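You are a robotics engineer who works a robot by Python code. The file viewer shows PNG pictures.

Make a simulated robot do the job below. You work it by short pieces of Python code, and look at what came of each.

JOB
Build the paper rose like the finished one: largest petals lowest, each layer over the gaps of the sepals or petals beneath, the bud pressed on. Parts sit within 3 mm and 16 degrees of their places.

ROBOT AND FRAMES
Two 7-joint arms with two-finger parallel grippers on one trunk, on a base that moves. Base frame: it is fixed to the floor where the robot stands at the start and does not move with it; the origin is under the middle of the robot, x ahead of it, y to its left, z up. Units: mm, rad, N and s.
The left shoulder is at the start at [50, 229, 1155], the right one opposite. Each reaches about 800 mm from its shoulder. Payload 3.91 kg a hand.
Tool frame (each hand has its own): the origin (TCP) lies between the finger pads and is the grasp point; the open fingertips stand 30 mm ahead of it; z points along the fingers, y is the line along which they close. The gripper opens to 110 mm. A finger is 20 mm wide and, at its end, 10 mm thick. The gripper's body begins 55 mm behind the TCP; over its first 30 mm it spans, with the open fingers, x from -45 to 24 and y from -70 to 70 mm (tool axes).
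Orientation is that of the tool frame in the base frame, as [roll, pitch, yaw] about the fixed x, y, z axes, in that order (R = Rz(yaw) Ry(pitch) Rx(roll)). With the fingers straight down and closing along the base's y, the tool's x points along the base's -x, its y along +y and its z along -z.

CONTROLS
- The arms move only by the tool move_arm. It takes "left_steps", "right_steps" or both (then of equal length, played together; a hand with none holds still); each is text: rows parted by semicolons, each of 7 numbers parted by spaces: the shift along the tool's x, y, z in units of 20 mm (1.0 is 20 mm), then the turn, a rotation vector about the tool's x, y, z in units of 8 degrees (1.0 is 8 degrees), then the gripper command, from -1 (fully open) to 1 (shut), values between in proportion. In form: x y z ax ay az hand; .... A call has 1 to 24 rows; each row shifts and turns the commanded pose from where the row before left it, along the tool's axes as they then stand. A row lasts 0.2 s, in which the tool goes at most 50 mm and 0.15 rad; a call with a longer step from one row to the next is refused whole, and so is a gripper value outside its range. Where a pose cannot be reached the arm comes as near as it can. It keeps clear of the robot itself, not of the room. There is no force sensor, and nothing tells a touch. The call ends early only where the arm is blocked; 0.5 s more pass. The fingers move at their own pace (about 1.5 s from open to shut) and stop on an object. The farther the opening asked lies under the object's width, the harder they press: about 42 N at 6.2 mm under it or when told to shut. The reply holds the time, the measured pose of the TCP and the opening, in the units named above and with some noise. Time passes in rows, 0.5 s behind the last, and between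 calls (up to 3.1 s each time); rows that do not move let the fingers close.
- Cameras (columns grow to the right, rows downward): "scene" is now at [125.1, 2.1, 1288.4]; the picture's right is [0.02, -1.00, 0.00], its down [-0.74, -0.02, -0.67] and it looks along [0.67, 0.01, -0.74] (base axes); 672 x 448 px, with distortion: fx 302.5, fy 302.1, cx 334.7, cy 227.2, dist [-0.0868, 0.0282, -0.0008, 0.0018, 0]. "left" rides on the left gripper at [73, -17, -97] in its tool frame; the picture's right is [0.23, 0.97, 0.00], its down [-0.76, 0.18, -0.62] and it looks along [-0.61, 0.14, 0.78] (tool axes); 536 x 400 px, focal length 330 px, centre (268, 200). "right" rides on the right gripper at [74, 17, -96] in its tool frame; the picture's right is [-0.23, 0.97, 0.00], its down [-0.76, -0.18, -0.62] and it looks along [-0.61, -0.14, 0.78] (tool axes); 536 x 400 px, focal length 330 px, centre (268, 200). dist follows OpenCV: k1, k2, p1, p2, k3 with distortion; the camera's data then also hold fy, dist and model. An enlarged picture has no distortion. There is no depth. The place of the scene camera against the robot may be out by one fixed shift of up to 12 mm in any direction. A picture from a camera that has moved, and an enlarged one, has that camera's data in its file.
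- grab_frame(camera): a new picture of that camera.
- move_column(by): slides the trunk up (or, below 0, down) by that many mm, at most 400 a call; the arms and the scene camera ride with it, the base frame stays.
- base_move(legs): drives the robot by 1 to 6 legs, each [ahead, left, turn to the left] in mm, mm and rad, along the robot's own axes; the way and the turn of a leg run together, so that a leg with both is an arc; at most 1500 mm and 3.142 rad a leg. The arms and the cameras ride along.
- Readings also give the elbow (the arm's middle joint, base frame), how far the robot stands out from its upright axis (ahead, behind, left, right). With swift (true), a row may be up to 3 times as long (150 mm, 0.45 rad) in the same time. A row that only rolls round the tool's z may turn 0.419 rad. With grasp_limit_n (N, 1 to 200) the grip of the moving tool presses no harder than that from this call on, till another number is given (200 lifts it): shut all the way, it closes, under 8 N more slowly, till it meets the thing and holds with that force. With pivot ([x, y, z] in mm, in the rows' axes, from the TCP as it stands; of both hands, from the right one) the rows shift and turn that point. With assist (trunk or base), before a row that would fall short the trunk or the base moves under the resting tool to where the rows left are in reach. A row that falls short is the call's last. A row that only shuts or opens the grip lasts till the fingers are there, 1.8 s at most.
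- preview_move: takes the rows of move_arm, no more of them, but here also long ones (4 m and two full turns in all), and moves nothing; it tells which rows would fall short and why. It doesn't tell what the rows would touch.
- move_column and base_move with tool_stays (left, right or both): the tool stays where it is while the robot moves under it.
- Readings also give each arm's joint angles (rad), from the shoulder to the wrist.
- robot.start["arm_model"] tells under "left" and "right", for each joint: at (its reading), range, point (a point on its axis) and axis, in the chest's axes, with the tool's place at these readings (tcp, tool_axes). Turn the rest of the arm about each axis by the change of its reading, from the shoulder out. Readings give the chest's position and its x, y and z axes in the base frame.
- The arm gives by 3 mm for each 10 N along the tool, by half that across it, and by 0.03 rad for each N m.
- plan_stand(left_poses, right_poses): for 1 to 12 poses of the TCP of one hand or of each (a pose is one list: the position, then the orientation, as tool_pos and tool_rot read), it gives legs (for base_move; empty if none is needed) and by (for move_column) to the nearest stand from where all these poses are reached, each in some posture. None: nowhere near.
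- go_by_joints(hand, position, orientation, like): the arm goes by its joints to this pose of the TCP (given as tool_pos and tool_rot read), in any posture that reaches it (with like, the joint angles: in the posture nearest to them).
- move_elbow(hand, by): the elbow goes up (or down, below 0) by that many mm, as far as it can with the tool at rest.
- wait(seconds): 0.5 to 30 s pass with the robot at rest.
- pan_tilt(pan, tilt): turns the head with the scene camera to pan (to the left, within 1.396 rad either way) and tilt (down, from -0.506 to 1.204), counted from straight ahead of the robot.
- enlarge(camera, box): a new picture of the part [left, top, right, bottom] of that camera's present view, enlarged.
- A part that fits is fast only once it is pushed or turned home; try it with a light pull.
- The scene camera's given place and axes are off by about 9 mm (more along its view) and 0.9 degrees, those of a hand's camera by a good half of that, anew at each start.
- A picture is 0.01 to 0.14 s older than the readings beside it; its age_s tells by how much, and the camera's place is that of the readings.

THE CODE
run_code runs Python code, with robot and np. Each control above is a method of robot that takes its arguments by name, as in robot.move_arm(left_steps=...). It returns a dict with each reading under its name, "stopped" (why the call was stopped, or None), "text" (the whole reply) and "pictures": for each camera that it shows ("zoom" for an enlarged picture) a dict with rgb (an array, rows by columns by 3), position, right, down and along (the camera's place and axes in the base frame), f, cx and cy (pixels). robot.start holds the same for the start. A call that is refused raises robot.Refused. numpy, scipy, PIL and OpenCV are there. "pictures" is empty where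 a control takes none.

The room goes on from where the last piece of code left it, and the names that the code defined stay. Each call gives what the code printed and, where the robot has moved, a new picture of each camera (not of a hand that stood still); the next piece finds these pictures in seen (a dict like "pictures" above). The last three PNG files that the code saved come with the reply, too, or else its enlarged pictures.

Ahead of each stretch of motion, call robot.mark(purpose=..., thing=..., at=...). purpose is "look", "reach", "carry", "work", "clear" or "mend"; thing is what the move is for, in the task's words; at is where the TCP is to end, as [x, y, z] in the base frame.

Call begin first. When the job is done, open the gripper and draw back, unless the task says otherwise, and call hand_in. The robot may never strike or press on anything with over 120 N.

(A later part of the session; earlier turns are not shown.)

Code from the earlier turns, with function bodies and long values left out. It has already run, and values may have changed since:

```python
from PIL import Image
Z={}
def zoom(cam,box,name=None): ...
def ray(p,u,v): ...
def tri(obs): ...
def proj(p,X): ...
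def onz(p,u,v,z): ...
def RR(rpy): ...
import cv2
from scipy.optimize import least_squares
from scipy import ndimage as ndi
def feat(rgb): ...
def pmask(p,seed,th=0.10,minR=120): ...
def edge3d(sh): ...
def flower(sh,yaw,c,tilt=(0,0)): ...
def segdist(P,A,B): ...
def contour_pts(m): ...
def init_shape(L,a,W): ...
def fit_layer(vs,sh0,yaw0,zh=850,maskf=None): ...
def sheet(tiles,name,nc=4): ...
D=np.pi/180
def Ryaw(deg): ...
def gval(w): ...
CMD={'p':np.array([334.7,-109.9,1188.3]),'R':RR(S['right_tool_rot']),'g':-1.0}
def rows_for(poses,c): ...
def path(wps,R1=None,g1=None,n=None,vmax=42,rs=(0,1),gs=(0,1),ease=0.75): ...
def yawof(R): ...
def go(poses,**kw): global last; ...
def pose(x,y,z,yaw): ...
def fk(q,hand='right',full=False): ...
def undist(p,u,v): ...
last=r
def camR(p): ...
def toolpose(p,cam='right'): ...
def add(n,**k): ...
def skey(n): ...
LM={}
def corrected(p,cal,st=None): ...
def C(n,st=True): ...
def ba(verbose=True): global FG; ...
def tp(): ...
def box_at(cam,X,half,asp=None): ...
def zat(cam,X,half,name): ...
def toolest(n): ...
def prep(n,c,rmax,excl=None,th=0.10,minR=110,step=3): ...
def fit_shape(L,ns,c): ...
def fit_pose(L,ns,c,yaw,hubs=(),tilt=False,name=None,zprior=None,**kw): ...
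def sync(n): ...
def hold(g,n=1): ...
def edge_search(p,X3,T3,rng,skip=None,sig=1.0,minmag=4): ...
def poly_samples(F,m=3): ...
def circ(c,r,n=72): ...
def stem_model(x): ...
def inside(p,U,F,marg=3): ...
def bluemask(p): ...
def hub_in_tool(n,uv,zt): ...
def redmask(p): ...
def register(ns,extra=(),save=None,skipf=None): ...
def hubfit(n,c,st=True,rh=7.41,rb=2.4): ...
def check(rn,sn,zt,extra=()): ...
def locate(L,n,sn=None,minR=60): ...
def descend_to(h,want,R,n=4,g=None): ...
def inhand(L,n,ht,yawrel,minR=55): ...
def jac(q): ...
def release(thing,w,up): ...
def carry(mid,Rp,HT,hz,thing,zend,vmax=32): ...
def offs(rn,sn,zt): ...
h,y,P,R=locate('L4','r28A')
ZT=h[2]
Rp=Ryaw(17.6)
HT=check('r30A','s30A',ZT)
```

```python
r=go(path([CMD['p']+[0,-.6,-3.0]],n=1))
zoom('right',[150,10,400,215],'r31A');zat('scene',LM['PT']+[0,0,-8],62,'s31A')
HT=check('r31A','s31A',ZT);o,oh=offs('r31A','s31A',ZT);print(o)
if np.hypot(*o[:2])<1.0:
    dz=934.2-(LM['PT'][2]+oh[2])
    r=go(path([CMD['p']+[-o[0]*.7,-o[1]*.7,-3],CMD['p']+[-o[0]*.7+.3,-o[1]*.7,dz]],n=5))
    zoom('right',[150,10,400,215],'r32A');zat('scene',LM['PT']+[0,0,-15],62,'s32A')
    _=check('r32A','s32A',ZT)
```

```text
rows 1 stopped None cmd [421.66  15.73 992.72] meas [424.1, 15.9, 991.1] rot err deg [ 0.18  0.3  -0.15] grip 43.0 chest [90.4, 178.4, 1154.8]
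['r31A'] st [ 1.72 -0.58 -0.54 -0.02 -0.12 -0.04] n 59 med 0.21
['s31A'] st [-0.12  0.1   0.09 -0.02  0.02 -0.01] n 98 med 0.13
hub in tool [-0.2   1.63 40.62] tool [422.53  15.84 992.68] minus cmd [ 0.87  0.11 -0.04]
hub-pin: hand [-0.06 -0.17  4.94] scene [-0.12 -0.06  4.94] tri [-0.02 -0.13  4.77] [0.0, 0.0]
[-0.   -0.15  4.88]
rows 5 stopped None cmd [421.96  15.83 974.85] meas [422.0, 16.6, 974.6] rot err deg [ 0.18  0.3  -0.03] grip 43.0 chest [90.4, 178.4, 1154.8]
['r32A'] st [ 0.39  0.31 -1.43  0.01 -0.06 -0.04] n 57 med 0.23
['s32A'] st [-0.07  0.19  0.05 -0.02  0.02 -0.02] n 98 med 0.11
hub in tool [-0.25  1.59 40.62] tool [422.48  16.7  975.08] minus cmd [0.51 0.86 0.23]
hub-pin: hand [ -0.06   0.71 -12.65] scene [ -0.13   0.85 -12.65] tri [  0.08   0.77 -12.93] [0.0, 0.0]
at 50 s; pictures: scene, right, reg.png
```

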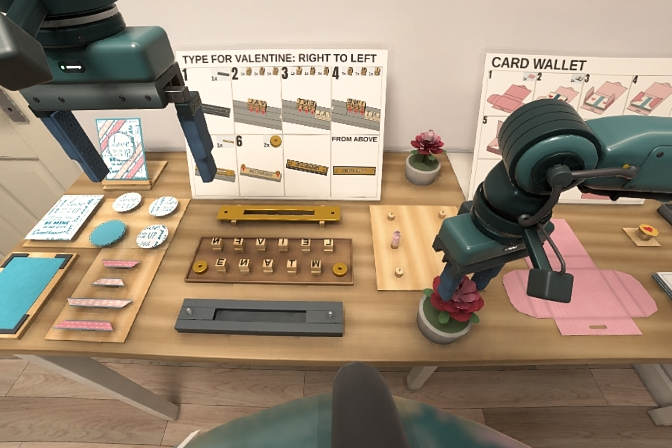

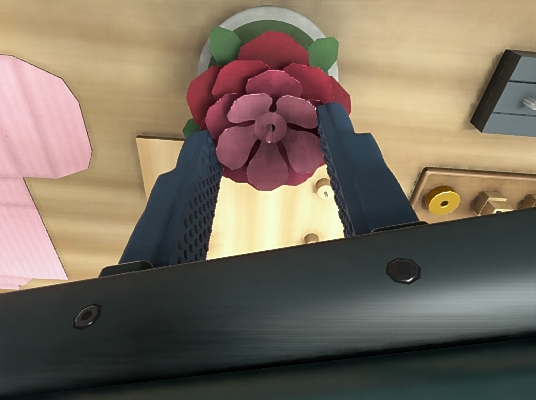

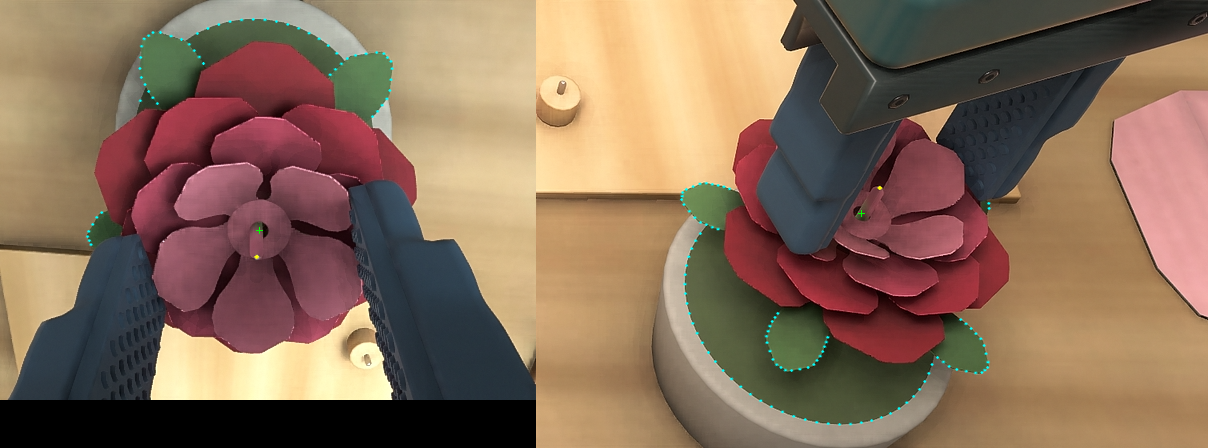

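```python
r=release('fourth petal layer',53,24)
zoom('right',[170,10,390,175],'r33A')
R5=Ryaw(14.2);g5=LM['H5']-R5@np.array([0,1.2,39.5]);print(g5)
robot.mark(purpose='reach',thing='smallest petal layer',at=g5.tolist())
ps=path([[490,-7,998],g5+[-14,4,58],g5+[0,0,28]],R5,gval(47),vmax=36);print(np.array([a[0] for a in ps]).round(0).tolist())
r=go(ps+ps[-1:]);tp()
zoom('right',[200,45,350,160],'r34A');zat('scene',LM['PT']+[0,0,-15],62,'s34A')
h,y,P,R=locate('L5','r34A')
Image.fromarray(np.hstack([np.pad(Z['r33A']['rgb'],((0,48),(0,0),(0,0))),Z['s34A']['rgb']])).save('s.png')
register(['r33A']);register(['s34A'])
uv1=hubfit('r33A',np.r_[LM['PT'][:2],932]);uv2=hubfit('s34A',np.r_[LM['PT'][:2],932]);print('L4 hub',tri([(C('r33A'),*uv1),(C('s34A'),*uv2)]),onz(C('r33A'),*uv1,932),onz(C('s34A'),*uv2,932))
```

```text
rows 4 stopped None cmd [421.96  15.83 998.85] meas [423.3, 15.0, 998.4] rot err deg [ 0.25  0.26 -0.15] grip 52.8 chest [90.4, 178.3, 1154.8]
[583.63 -37.87 900.09]
[[432.0, 13.0, 999.0], [450.0, 7.0, 999.0], [473.0, -1.0, 998.0], [501.0, -11.0, 997.0], [531.0, -21.0, 987.0], [556.0, -30.0, 971.0], [572.0, -35.0, 955.0], [580.0, -37.0, 938.0], [584.0, -38.0, 928.0]]
rows 10 stopped None cmd [583.63 -37.87 928.09] meas [585.6, -37.7, 925.8] rot err deg [0.14 0.27 0.39] grip 47.6 chest [91.0, 179.4, 1157.8]
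tool by cam data [583.98 -36.88 927.08] minus cmd [ 0.35  0.99 -1.01] rot err [0.08 0.32 0.36] q [1.583, 0.756, -1.719, 1.623, -1.564, 1.433, -2.536]
hub px [238.41 206.91] yaw -3.682316030164146 tool yaw 14.559049682895179 err 0.06831603459118753 depth outline 66.74521729861303 by camdata 66.4933876126333 by reading 65.20937927421005
hub in tool [ 0.7   0.17 66.36] world [582.88 -36.8  860.72] map [583.33 -36.71 860.59]
['r33A'] st [ 0.53 -0.21 -0.77 -0.01 -0.08 -0.07] n 59 med 0.2
['s34A'] st [-0.13  0.16 -0.01 -0.01  0.01 -0.03] n 102 med 0.12
L4 hub (array([422.1,  18.1, 932. ]), [0.0, 0.0]) [422.15  18.15 932.  ] [422.09  18.15 932.  ]
at 54 s; pictures: scene, right, fit.png, s.png
```

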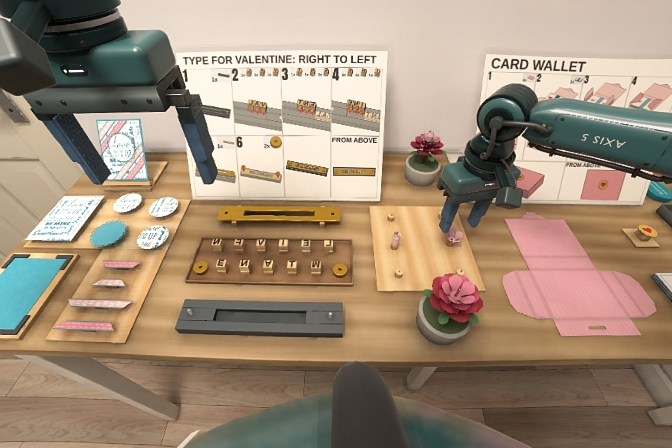

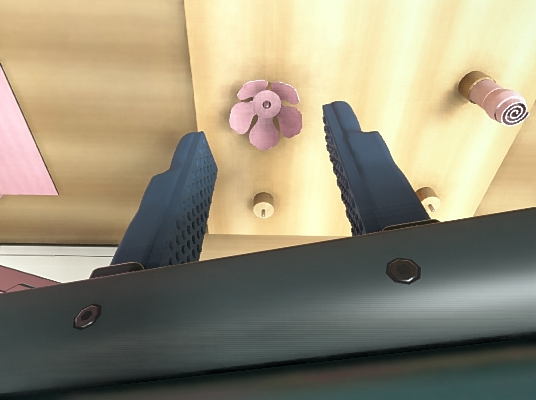

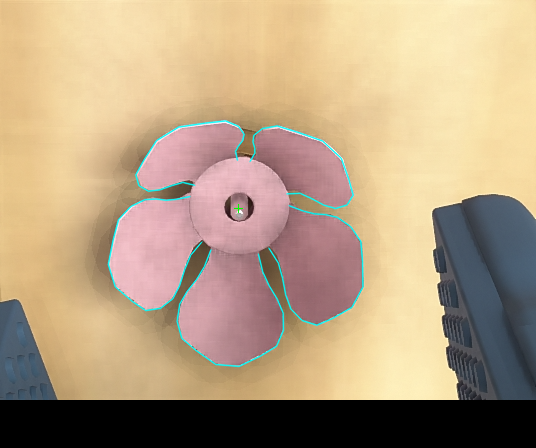

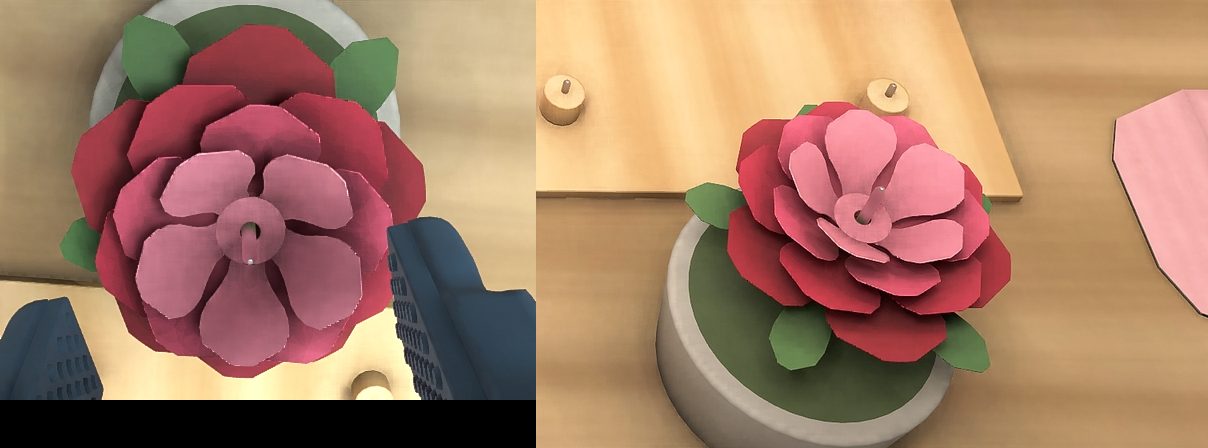

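```python
zoom('right',[436,60,536,135],'r34B');zat('scene',LM['BT']+[0,0,-18],40,'s34B')
r=descend_to(h,[0.3,0.9,39.5],R,g=gval(44));tp()
zoom('right',[195,70,345,185],'r35A');zat('scene',LM['H5']+[0,0,10],45,'s35A')
h,y,P,R=locate('L5','r35A');Image.fromarray(np.hstack([np.pad(Z['r34B']['rgb'],((0,48),(0,0),(0,0))),Z['s34B']['rgb'],Z['s35A']['rgb']])).save('s.png')
```

```text
rows 4 stopped None cmd [583.27 -38.64 901.23] meas [583.4, -38.8, 900.6] rot err deg [ 0.07  0.31 -0.07] grip 44.9 chest [90.9, 179.4, 1157.8]
tool by cam data [583.32 -39.56 900.16] minus cmd [ 0.05 -0.92 -1.07] rot err [ 0.11  0.19 -0.2 ] q [1.536, 0.752, -1.735, 1.611, -1.6, 1.386, -2.529]
hub px [266.44 201.05] yaw -3.8072426721232726 tool yaw 14.004247883006443 err 0.07633821819496528 depth outline 40.7352977178183 by camdata 39.57194661974514 by reading 40.00937927421012
hub in tool [ 0.12  1.36 40.24] world [582.75 -38.19 859.92] map [583.33 -36.71 860.59]
at 56 s; pictures: scene, right, fit.png, s.png
```

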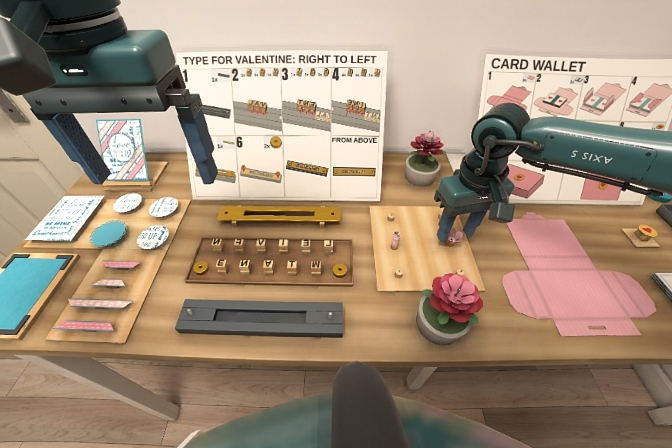

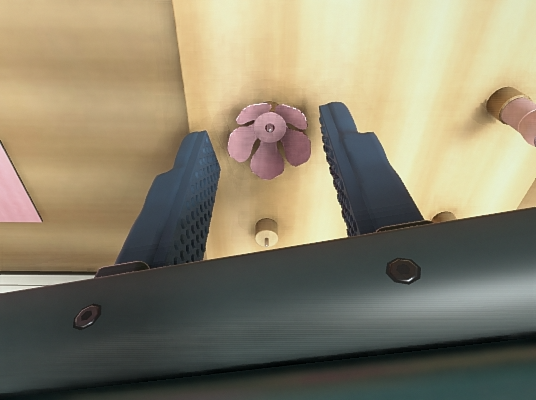

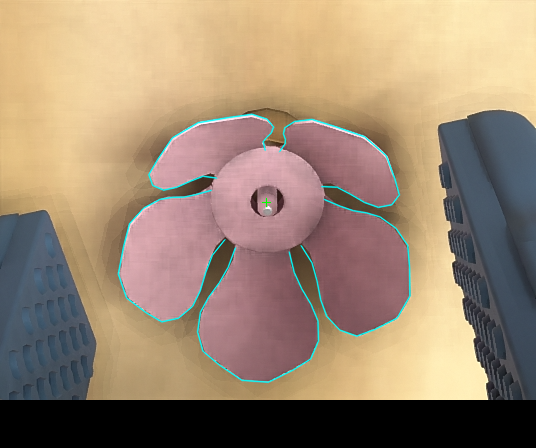

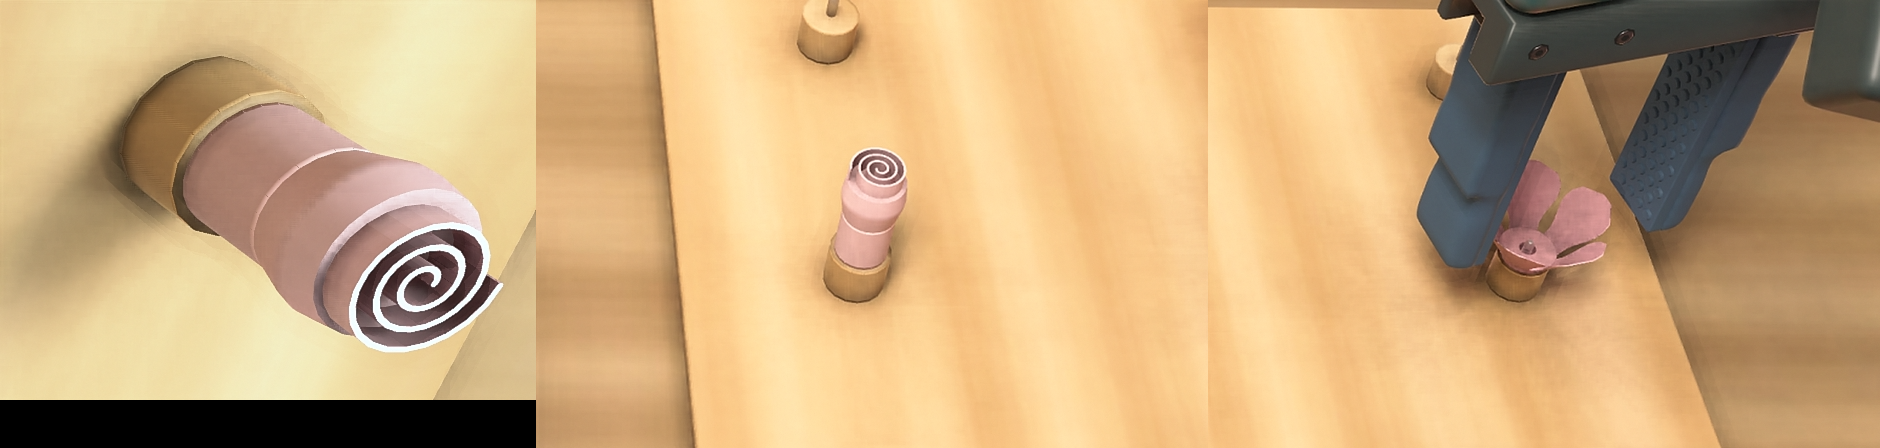

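```python
ZT=h[2]
r=go(hold(gval(23)),grasp_limit_n=5)
zoom('right',[195,70,345,185],'r36A');zat('scene',LM['H5']+[0,0,10],45,'s36A')
HT,YR=inhand('L5','r36A',np.array([0,1.2,ZT]),-18)
Image.fromarray(Z['s36A']['rgb']).save('s.png')
```

```text
rows 1 stopped None cmd [583.27 -38.64 901.23] meas [583.4, -38.8, 900.5] rot err deg [ 0.07  0.31 -0.07] grip 34.2 chest [90.9, 179.3, 1157.8]
in hand: hub [-0.03  1.33 40.24] outline [-0.16  1.25 40.5 ] rel yaw -17.747771781636654 tilt in tool deg [-0.08 -0.18 -0.  ] err 0.06376938776762622
at 57 s; pictures: scene, right, fit.png, s.png
```

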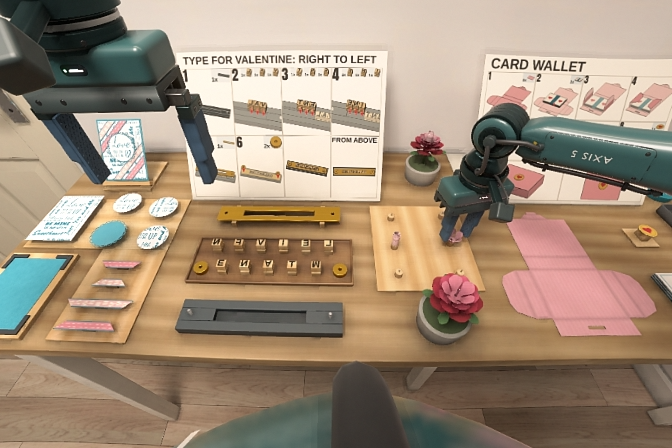

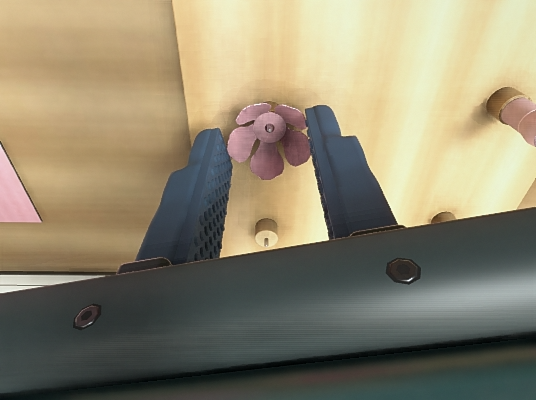

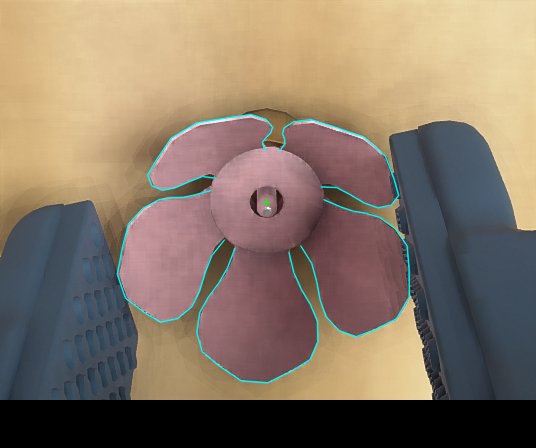

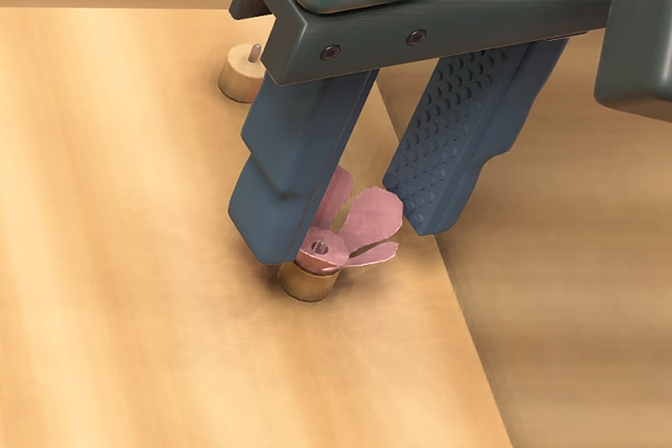

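```python
OFF=np.array([.7,0,-.3])
Rp=Ryaw(-18.2)
r=carry([[563,-32,975],[500,-10,1010]],Rp,HT,954.5,'smallest petal layer',980,vmax=34);tp()
zoom('right',[150,10,400,215],'r37A');zat('scene',LM['PT']+[0,0,-8],62,'s37A')
HT=check('r37A','s37A',ZT);o,oh=offs('r37A','s37A',ZT);print(o)
```

```text
[[583.0, -39.0, 904.0], [583.0, -39.0, 910.0], [583.0, -39.0, 926.0], [579.0, -37.0, 948.0], [566.0, -33.0, 972.0], [546.0, -26.0, 991.0], [518.0, -16.0, 1007.0], [491.0, -7.0, 1010.0], [466.0, 1.0, 1009.0], [445.0, 8.0, 1007.0], [430.0, 14.0, 1003.0], [421.0, 16.0, 1000.0], [421.0, 16.0, 997.0], [421.0, 16.0, 995.0]]
rows 14 stopped None cmd [420.98  16.48 995.04] meas [423.1, 16.9, 994.3] rot err deg [-0.14 -0.14  0.18] grip 33.9 chest [90.1, 179.0, 1155.9]
tool by cam data [421.96  18.66 995.43] minus cmd [0.98 2.18 0.39] rot err [-0.12 -0.04  0.18] q [1.761, 0.862, -1.669, 2.274, -1.449, 1.529, -1.429]
['r37A'] st [ 0.37 -1.42 -0.8  -0.06 -0.04 -0.04] n 48 med 0.15
['s37A'] st [-0.06  0.13  0.04 -0.02  0.03 -0.01] n 96 med 0.11
hub in tool [ 0.12  1.26 40.24] tool [422.37  17.1  994.71] minus cmd [ 1.39  0.62 -0.33]
hub-pin: hand [0.57 0.47 7.34] scene [0.15 0.84 7.34] tri [1.28 0.07 5.67] [0.1, 0.1]
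[0.85 0.31 6.63]
at 60 s; pictures: scene, right, reg.png
```

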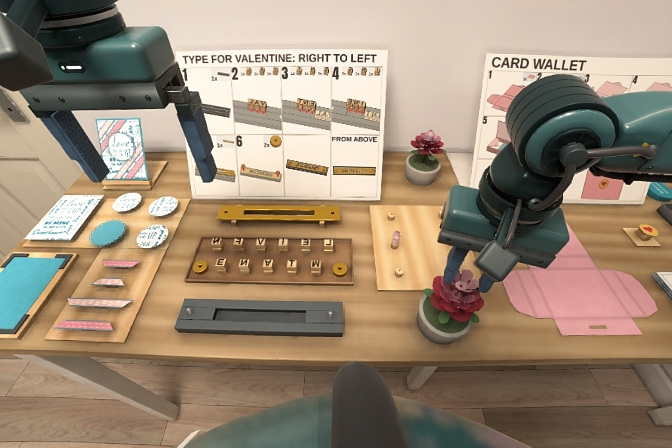

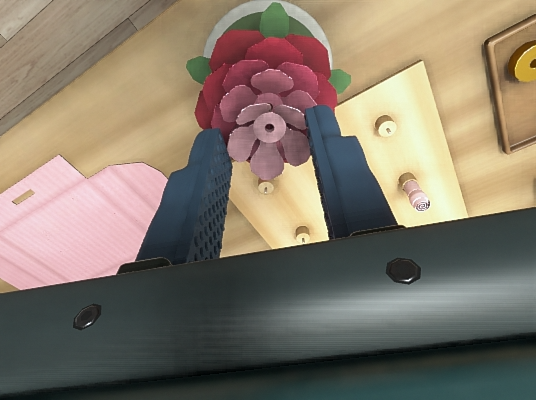

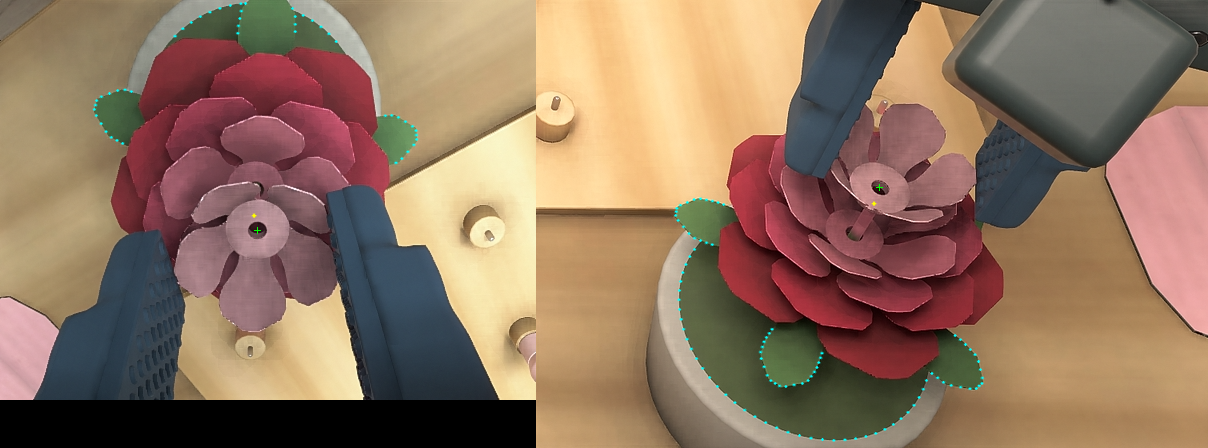

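```python
r=go(path([CMD['p']+[-.6,-.5,-2.2]],n=1))
zoom('right',[150,10,400,215],'r38A');zat('scene',LM['PT']+[0,0,-8],62,'s38A')
HT=check('r38A','s38A',ZT);o,oh=offs('r38A','s38A',ZT);print(o)
if np.hypot(*o[:2])<1.0:
    dz=939.5-(LM['PT'][2]+oh[2])
    r=go(path([CMD['p']+[-o[0]*.7,-o[1]*.7,-3],CMD['p']+[-o[0]*.7+.2,-o[1]*.7-.2,dz]],n=4))
    zoom('right',[150,10,400,215],'r39A');zat('scene',LM['PT']+[0,0,-15],62,'s39A')
    _=check('r39A','s39A',ZT)
```

```text
rows 1 stopped None cmd [420.38  15.98 992.84] meas [421.1, 16.1, 992.1] rot err deg [-0.12 -0.08  0.18] grip 33.9 chest [90.0, 178.9, 1155.9]
['r38A'] st [ 1.1   0.05  0.4  -0.02 -0.09 -0.02] n 51 med 0.19
['s38A'] st [-0.07  0.12  0.04 -0.01  0.02 -0.02] n 97 med 0.11
hub in tool [ 0.13  1.26 40.24] tool [421.23  15.58 992.07] minus cmd [ 0.85 -0.4  -0.77]
hub-pin: hand [-0.65 -0.93  4.7 ] scene [-0.97 -0.62  4.7 ] tri [-0.12 -1.23  3.37] [0.0, 0.0]
[-0.44 -1.05  4.17]
at 61 s; pictures: scene, reg.png
```

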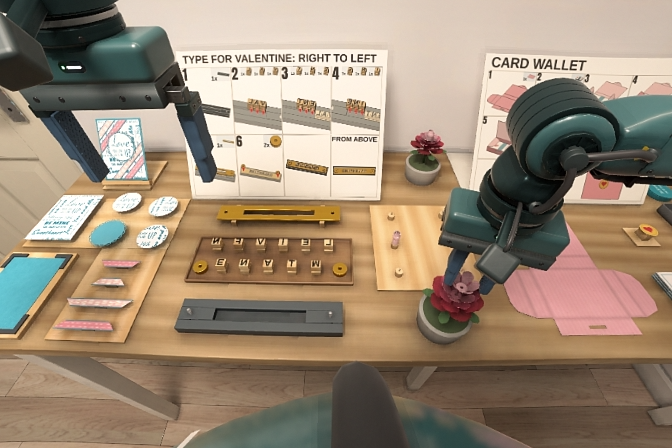

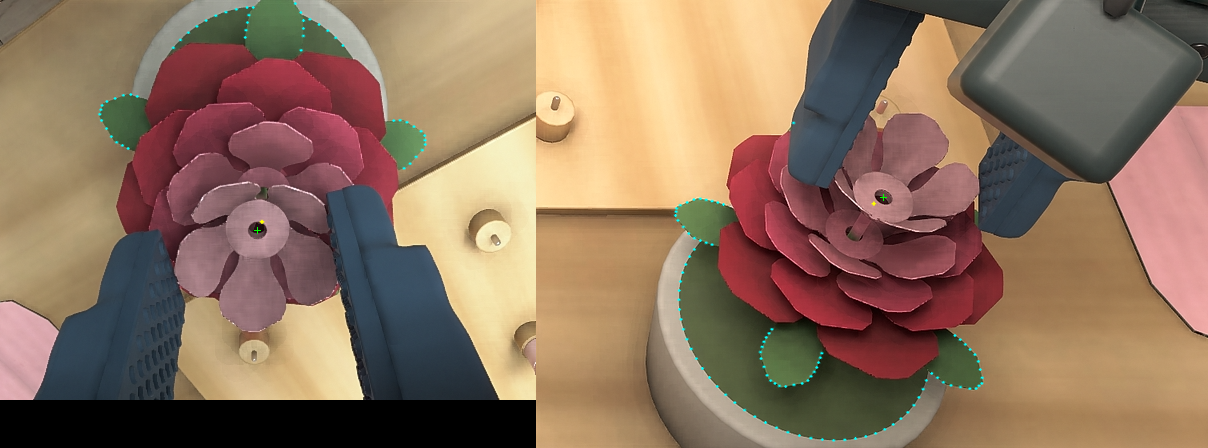

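```python
dz=939.6-(LM['PT'][2]+oh[2])
q=CMD['p'].copy();Rc,g=CMD['R'],CMD['g']
r=go([(q+[.35,.5,-.8],Rc,g),(q+[.4,.5,-4],Rc,g),(q+[.5,.4,-9],Rc,g),(q+[.55,.4,dz],Rc,g)])
zoom('right',[150,10,400,215],'r39A');zat('scene',LM['PT']+[0,0,-15],62,'s39A')
_=check('r39A','s39A',ZT)
```

```text
rows 4 stopped None cmd [420.93  16.38 980.61] meas [421.9, 17.2, 981.4] rot err deg [-0.   -0.12  0.18] grip 33.9 chest [90.0, 179.0, 1155.9]
['r39A'] st [ 0.66 -2.12 -0.47 -0.1  -0.07 -0.02] n 54 med 0.16
['s39A'] st [-0.13  0.19  0.04 -0.02  0.02 -0.02] n 96 med 0.12
hub in tool [ 0.05  1.29 40.24] tool [421.87  16.01 980.5 ] minus cmd [ 0.94 -0.37 -0.11]
hub-pin: hand [ 0.12 -0.5  -6.87] scene [-0.21 -0.15 -6.87] tri [ 0.78 -0.93 -8.43] [0.0, 0.0]
at 62 s; pictures: scene, right, reg.png
```

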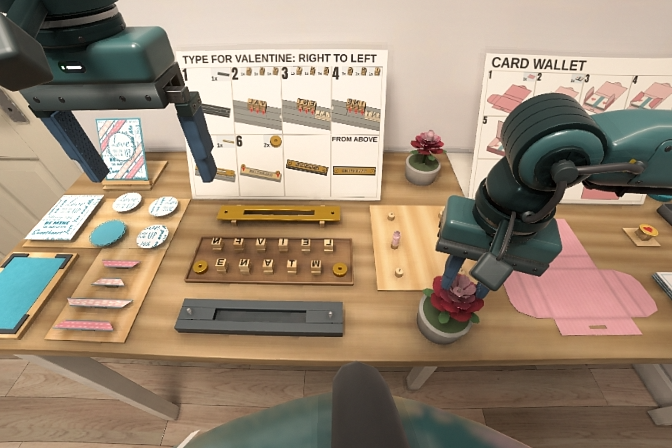

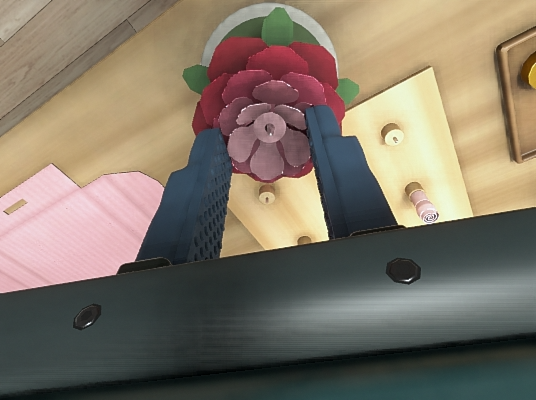

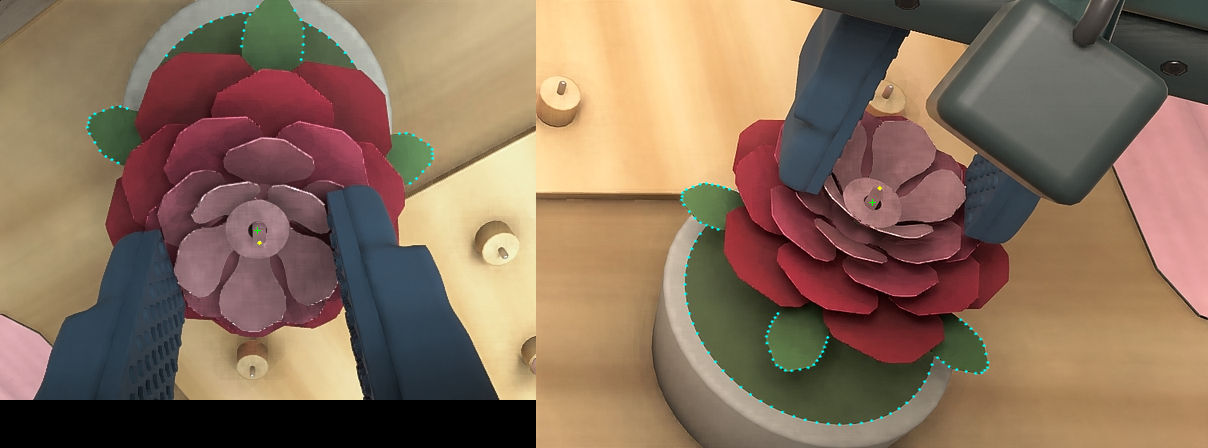

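```python
r=release('smallest petal layer',44,22)
zoom('right',[170,10,390,175],'r40A');zat('scene',LM['PT']+[0,0,-15],62,'s40A')
zoom('scene',[398,122,454,160],'s40F');zoom('scene',[392,120,462,190],'s40G')
register(['r40A']);register(['s40A'])
uv1=hubfit('r40A',np.r_[LM['PT'][:2],935.5]);uv2=hubfit('s40A',np.r_[LM['PT'][:2],935.5]);print('L5 hub',tri([(C('r40A'),*uv1),(C('s40A'),*uv2)]),onz(C('r40A'),*uv1,935.5),onz(C('s40A'),*uv2,935.5))
Image.fromarray(np.hstack([np.pad(Z['r40A']['rgb'],((0,48),(0,0),(0,0))),Z['s40A']['rgb']])).save('s.png')
Image.fromarray(np.hstack([Z['s40F']['rgb'],Z['s40G']['rgb']])).save('f.png')
Image.fromarray(np.hstack([cv2.resize(Z['sF']['rgb'][20:140,260:390],None,fx=4,fy=4,interpolation=cv2.INTER_CUBIC),cv2.resize(Z['s34B']['rgb'][130:250,280:410],None,fx=4,fy=4,interpolation=cv2.INTER_CUBIC)])).save('g.png')
```

```text
rows 4 stopped None cmd [ 420.93   16.38 1002.61] meas [421.4, 15.7, 1001.2] rot err deg [-0.   -0.12  0.18] grip 44.1 chest [90.1, 179.0, 1155.9]
['r40A'] st [ 0.74 -1.56  0.42 -0.08 -0.06 -0.09] n 53 med 0.14
['s40A'] st [-0.06  0.17  0.04 -0.02  0.02 -0.03] n 99 med 0.13
L5 hub (array([422.4,  17.6, 935.3]), [0.0, 0.0]) [422.39  17.61 935.5 ] [422.34  17.66 935.5 ]
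at 63 s; pictures: scene, right, s.png, f.png, g.png
```

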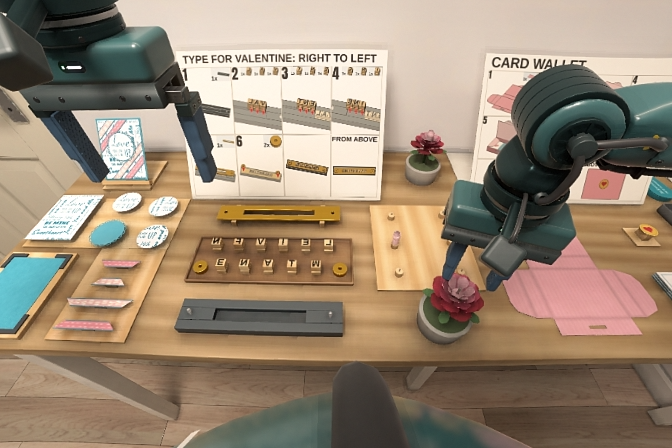

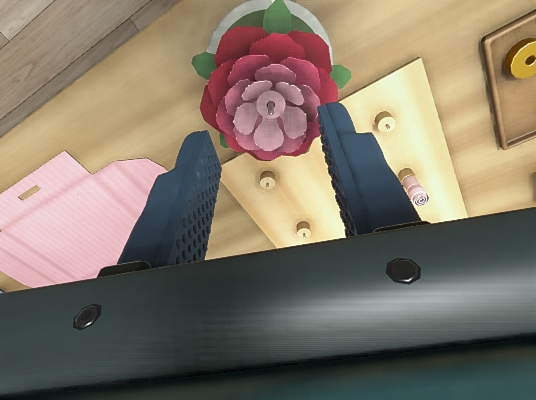

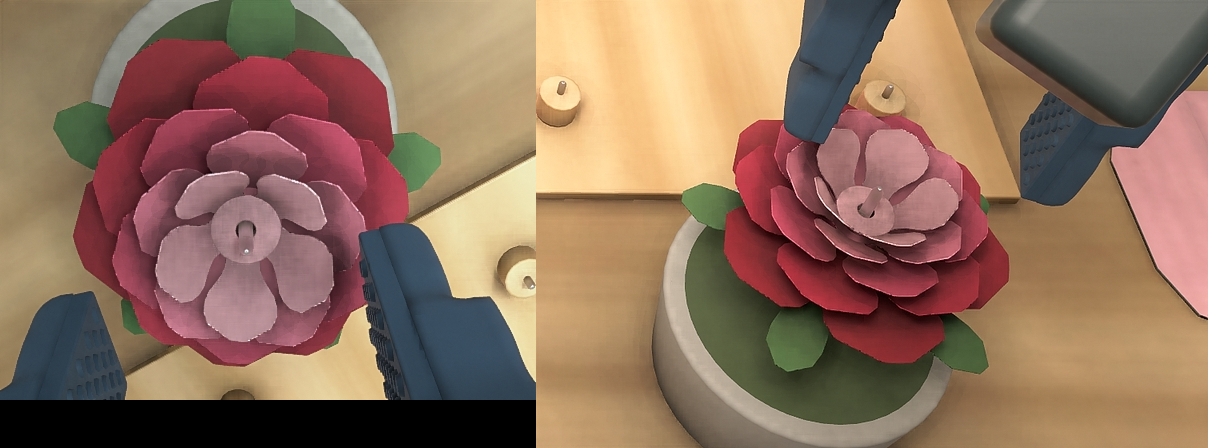

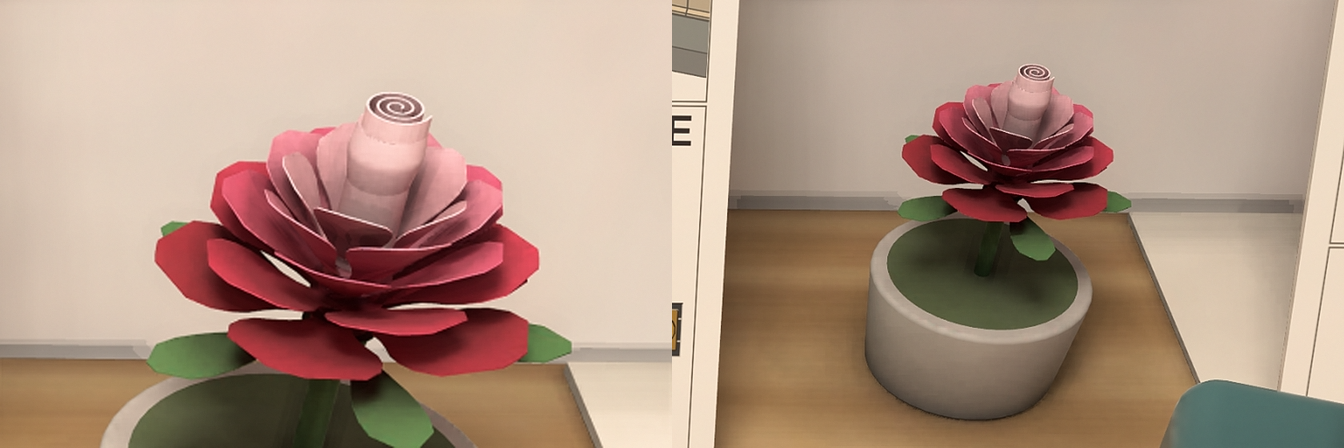

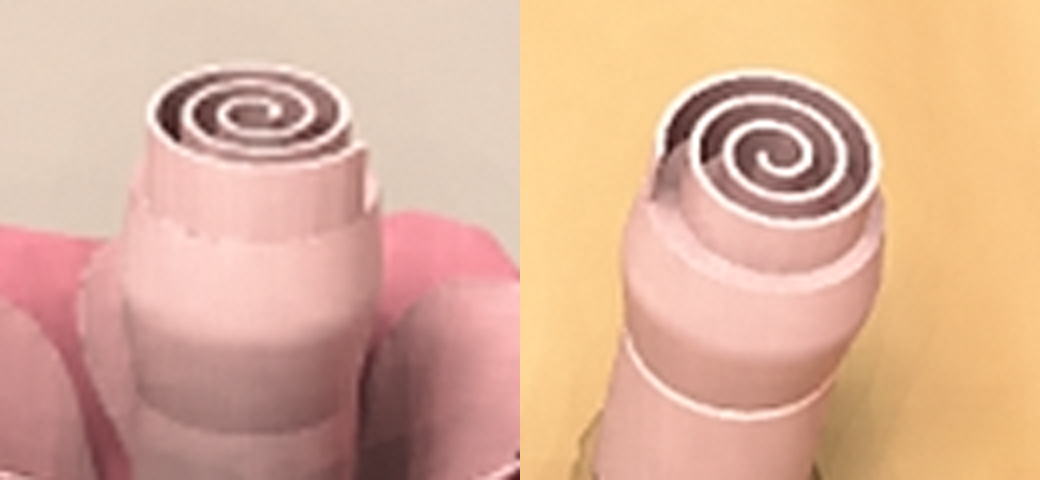

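```python
bt,e=tri([(C('sF'),322,48),(C('s40F'),395,107)]);print('finished bud top',bt,e)
st_=[]
for ob in ([('sF',132,280),('s40F',149,362)],[('sF',342,351),('s40F',420,447)],[('sF',513,268),('s40F',571,346)]):
    x,e=tri([(C(n),u,v) for n,u,v in ob]);d=x-bt;print(x,e,'r',np.hypot(*d[:2]),'az',np.degrees(np.arctan2(d[1],d[0])),'dz',-d[2])
for n,u,v,cu,cv in (('sF',351,56,322.5,48),('s40F',431,117,395.5,107)):
    a=onz(C(n),u,v,bt[2]-1)-onz(C(n),cu,cv,bt[2]);print('spiral end az',np.degrees(np.arctan2(a[1],a[0])),np.hypot(*a[:2]))
x,e=tri([(C('r27B'),325,295),(C('r34B'),501,286)]);c,e2=tri([(C('r27B'),268,306),(C('r34B'),424,280),(C('s34B'),343,168)]);print('loose end',x,e,'centre',c,e2,np.degrees(np.arctan2(*(x-c)[[1,0]])))
# circles of the bud: base, collar, shoulder
def circfit(n,pts,z=None,r=None):
    p=C(n)
    def res(x):
        X=np.array([onz(p,u,v,x[2]) for u,v in pts]);return np.hypot(X[:,0]-x[0],X[:,1]-x[1])-x[3]
    return res
rings={'base':{'r27B':[(205,128),(250,110),(292,130),(198,150),(300,152)],'r34B':[(190,163),(225,120),(280,103),(184,190)]},
 'collar':{'r27B':[(203,212),(220,187),(255,176),(285,184),(304,205)],'r34B':[(253,235),(275,188),(315,158),(352,149)]},
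 'shoulder':{'r27B':[(205,272),(225,245),(262,235),(295,246),(316,270)],'r34B':[(314,285),(335,233),(385,197),(430,188),(470,205)]}}
def res(x):
    out=[]
    for i,(k,d) in enumerate(rings.items()):
        for n,pts in d.items():
            X=np.array([onz(C(n),u,v,x[2+2*i]) for u,v in pts]);out+=list(np.hypot(X[:,0]-x[0],X[:,1]-x[1])-x[3+2*i])
    return out+[(x[0]-c[0])*.5,(x[1]-c[1])*.5]
s=least_squares(res,[574.6,73,857,5.7,868,5.7,880,6]);print(s.x,np.abs(s.fun).max())
```

```text
finished bud top [795.6 -16.3 965.3] [0.1, 0.1]
[778.8  23.6 920.6] [0.2, 0.2] r 43.29260906898547 az 112.83365417791764 dz 44.69999999999993
[748.6 -21.7 922.4] [0.2, 0.2] r 47.30919572345317 az -173.44581940960725 dz 42.89999999999998
[787.  -59.9 919.9] [0.3, 0.3] r 44.44007200714238 az -101.15822290929145 dz 45.39999999999998
spiral end az -102.79086777112006 6.196545462576028
spiral end az -104.5885821657853 6.716554089541021
loose end [573.6  79.1 885.6] [0.0, 0.0] centre [573.8  73.  885.2] [0.0, 0.3, 0.2] 91.87787744728473
[573.56  72.59 858.34   6.07 870.42   5.77 881.11   6.2 ] 0.48621139977153405
at 63 s; pictures: none, as the robot has not moved
```

```python
RB=Ryaw(2);BT=np.array([573.9,72.9,885.2]);gb=BT+[0,0,18.3]
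robot.mark(purpose='reach',thing='bud',at=gb.tolist())
ps=path([[490,42,1002],gb+[-14,-5,60],gb+[0,0,28]-[.7,0,-.6]],RB,gval(30),vmax=36);print(np.array([a[0] for a in ps]).round(0).tolist())
r=go(ps+ps[-1:]);tp()
zoom('right',[215,75,335,165],'r41A');zat('scene',BT+[0,0,-5],40,'s41A')
print(proj(C('r41A'),BT),proj(C('s41A'),BT))
```

```text
[[430.0, 20.0, 1003.0], [448.0, 26.0, 1003.0], [470.0, 35.0, 1002.0], [496.0, 44.0, 1001.0], [525.0, 55.0, 992.0], [549.0, 64.0, 975.0], [563.0, 69.0, 959.0], [570.0, 72.0, 942.0], [573.0, 73.0, 932.0]]
rows 10 stopped None cmd [573.2  72.9 932.1] meas [574.1, 73.9, 930.6] rot err deg [0.03 0.12 0.27] grip 30.9 chest [88.7, 180.0, 1153.8]
tool by cam data [572.22  74.83 931.74] minus cmd [-0.98  1.93 -0.36] rot err [-0.01  0.2   0.11] q [1.602, 0.492, -1.71, 1.599, -1.545, 1.447, -2.08]
[215.96 230.87] [340.23 210.55]
at 66 s; pictures: scene, right, 256_zoom.png, 258_zoom.png
```

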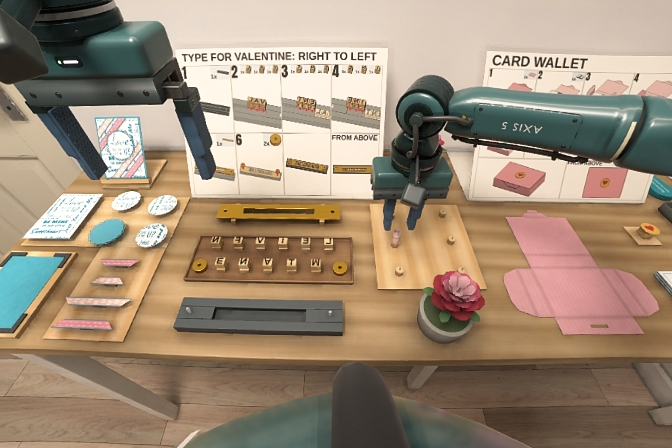

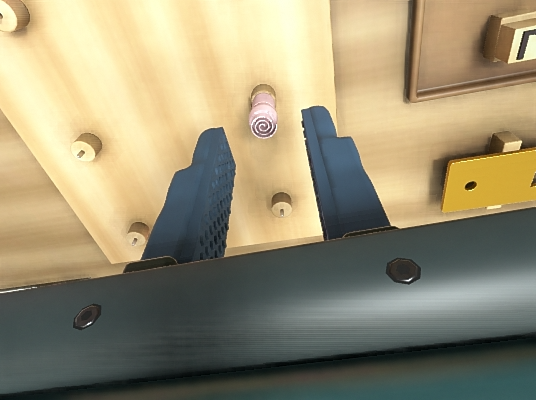

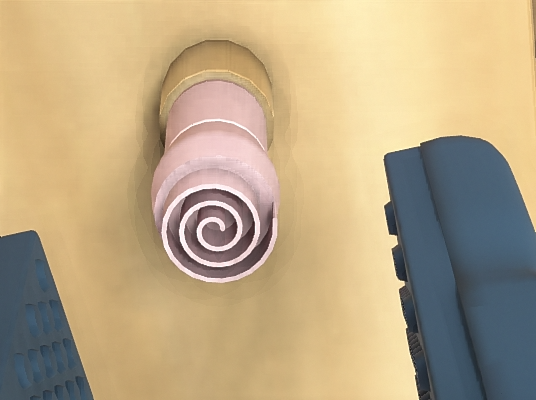

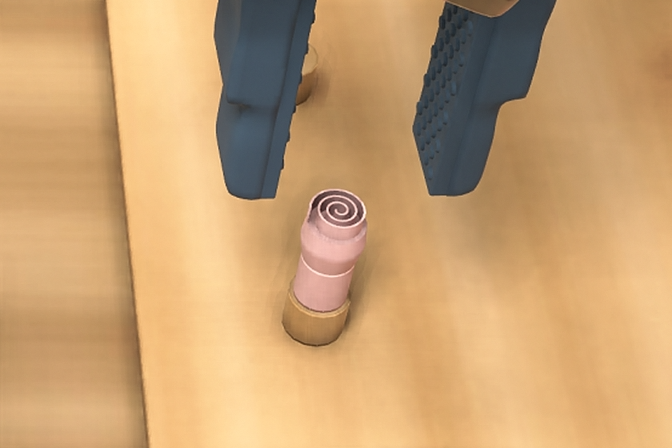

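```python
def ridge_search(p,X3,T3,rng,sig=1.0):
    f=cv2.GaussianBlur(p['rgb'].astype(np.float32).mean(-1),(0,0),sig)
    U=proj(p,X3);T=proj(p,X3+0.1*T3)-U;T/=np.linalg.norm(T,axis=1,keepdims=True)+1e-9;N=np.stack([-T[:,1],T[:,0]],1)
    s=np.arange(-rng,rng+.01,.25);Q=U[:,None]+s[None,:,None]*N[:,None]
    V=ndi.map_coordinates(f,[Q[...,1],Q[...,0]],order=1,mode='nearest');k=V.argmax(1)
    ok=(k>1)&(k<len(s)-2)&(V.max(1)-np.maximum(V[:,0],V[:,-1])>8)
    return U+s[k][:,None]*N,N,ok
def spiral(c,az,r1,pitch,turns=2.9,n=120,Rm=np.eye(3)):
    t=np.linspace(0.03,turns,n);a=az-2*np.pi*t*SGN;r=r1-pitch*t
    return c+np.stack([r*np.cos(a),r*np.sin(a),0*a],1)@Rm.T,np.stack([-np.sin(a),np.cos(a),0*a],1)@Rm.T
p=C('r41A');c0=onz(p,215.5,229.5,885.2);e=onz(p,275,218,885.2)-c0;print(np.degrees(np.arctan2(e[1],e[0])),np.hypot(*e[:2]));e2=onz(p,215,281,885.2)-c0;print(np.degrees(np.arctan2(e2[1],e2[0])),np.hypot(*e2[:2]))
SGN=1;x=np.r_[c0[:2],np.hypot(*e[:2]),1.85];AZ=np.arctan2(e[1],e[0])
for rng in (7,5,5):
    X,T=spiral(np.r_[x[:2],885.2],AZ,x[2],x[3]);Q,N,ok=ridge_search(p,X,T,rng)
    s=least_squares(lambda y:((proj(p,spiral(np.r_[y[:2],885.2],AZ,y[2],y[3])[0])-Q)*N).sum(1)[ok],x,loss='cauchy');x=s.x
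print(x,ok.sum(),np.median(np.abs(s.fun)));SP=x[2:].copy();BTc=np.r_[x[:2],885.2]
im=p['rgb'].copy()
for u in proj(p,spiral(BTc,AZ,*SP)[0]): cv2.circle(im,tuple((u*16).astype(int).tolist()),14,(255,0,0),-1,cv2.LINE_AA,4)
# heights and radii of collar and base rings on this axis
def ringfit(pts):
    s=least_squares(lambda y:[np.hypot(*(onz(p,u,v,y[0])-BTc)[:2])-y[1] for u,v in pts],[870,5.8]);return s.x,np.abs(s.fun).max()
print('collar',ringfit([(168,146),(185,128),(217,120),(245,128),(265,148)]),'base',ringfit([(167,118),(185,90),(217,80),(245,89),(264,112)]))
for z_,r_ in ((870,5.8),(857,5.8)):
    for u in proj(p,circ(np.r_[BTc[:2],z_],r_,36)[0]): cv2.circle(im,tuple((u*16).astype(int).tolist()),14,(0,0,255),-1,cv2.LINE_AA,4)
Image.fromarray(cv2.resize(im[20:300,100:340],None,fx=2.5,fy=2.5)).save('fit.png')
P,R=toolpose(Z['r41A']);h=R.T@(BTc-P);print('bud top in tool',h,'by reading',last['right_tool_pos'][2]-885.2)
```

```text
91.10564641980173 6.362284728257556
-11.526817321357333 5.981210267766742
[573.75  72.8    6.34   1.85] 120 0.2322955095459873
collar (array([870.76,   6.26]), np.float64(0.06845727592616768)) base (array([857.9 ,   6.07]), np.float64(0.06280506843165057))
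bud top in tool [-1.62 -2.08 46.53] by reading 45.39999999999998
at 66 s; pictures: fit.png
```

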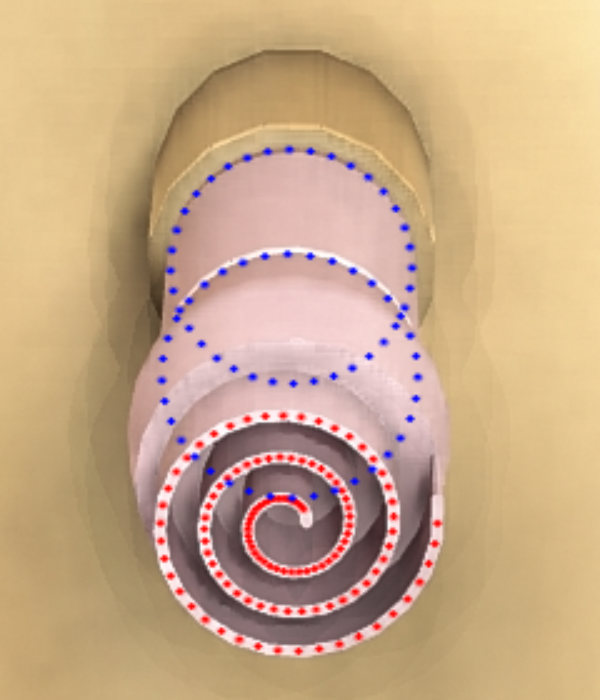

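```python
h=np.array([-1.45,-2.05,46.2])
r=descend_to(h,[0.2,0.0,18.3],R,g=gval(24));tp()
zoom('right',[215,105,335,195],'r42A');zat('scene',BT+[0,0,-8],40,'s42A')
def budfit(n,ht,azrel,free_z=True,name='fit.png'):
    # pose of the bud's top in the tool frame, from the spiral
    P,R=toolpose(Z[n]);p=C(n,False);az=(yawof(R)+azrel)*D;x=np.array(ht,float)
    Rm=R@Ryaw(yawof(R)).T
    best=None
    for dx in (-1.5,0,1.5):
      for dy in (-1.5,0,1.5):
        x=np.array(ht,float)+[dx,dy,0]
        for rng in (9,7,6):
            X,T=spiral(P+R@x,az,*SP,Rm=Rm);Q,N,ok=ridge_search(p,X,T,rng)
            if ok.sum()<20: break
            s=least_squares(lambda y:np.r_[((proj(p,spiral(P+R@y,az,*SP,Rm=Rm)[0])-Q)*N).sum(1)[ok],(y[2]-ht[2])*(.5 if free_z else 100)],x,loss='cauchy');x=s.x
        else:
            sc=(np.abs(s.fun)<1).sum()
            if best is None or sc>best[0]: best=(sc,x)
    x=best[1];im=p['rgb'].copy();c=P+R@x
    for u in proj(p,spiral(c,az,*SP,Rm=Rm)[0]): cv2.circle(im,tuple((u*16).astype(int).tolist()),12,(255,0,0),-1,cv2.LINE_AA,4)
    for dz,r_ in ((14.44,6.26),(27.3,6.07)):
        for u in proj(p,circ([0,0,0],r_,36)[0]@Rm.T+c+R[:,2]*dz): cv2.circle(im,tuple((u*16).astype(int).tolist()),12,(0,0,255),-1,cv2.LINE_AA,4)
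    Image.fromarray(cv2.resize(im,None,fx=1.6,fy=1.6)).save(name);print('bud top in tool',x,'inliers',best[0]);return x
h=budfit('r42A',[0,0,18.3],89,False);budfit('r42A',h,89,True,'fit2.png');Image.fromarray(Z['s42A']['rgb']).save('s.png')
```

```text
rows 4 stopped None cmd [574.83  70.91 904.19] meas [575.4, 72.2, 902.5] rot err deg [0.03 0.12 0.27] grip 23.7 chest [88.7, 179.9, 1153.8]
tool by cam data [573.6   72.1  903.05] minus cmd [-1.22  1.19 -1.14] rot err [-0.13  0.29  0.25] q [1.553, 0.492, -1.735, 1.581, -1.585, 1.401, -2.093]
bud top in tool [-0.23  1.61 18.3 ] inliers 114
bud top in tool [-0.12  1.63 18.1 ] inliers 114
at 67 s; pictures: scene, right, fit.png, fit2.png, s.png
```

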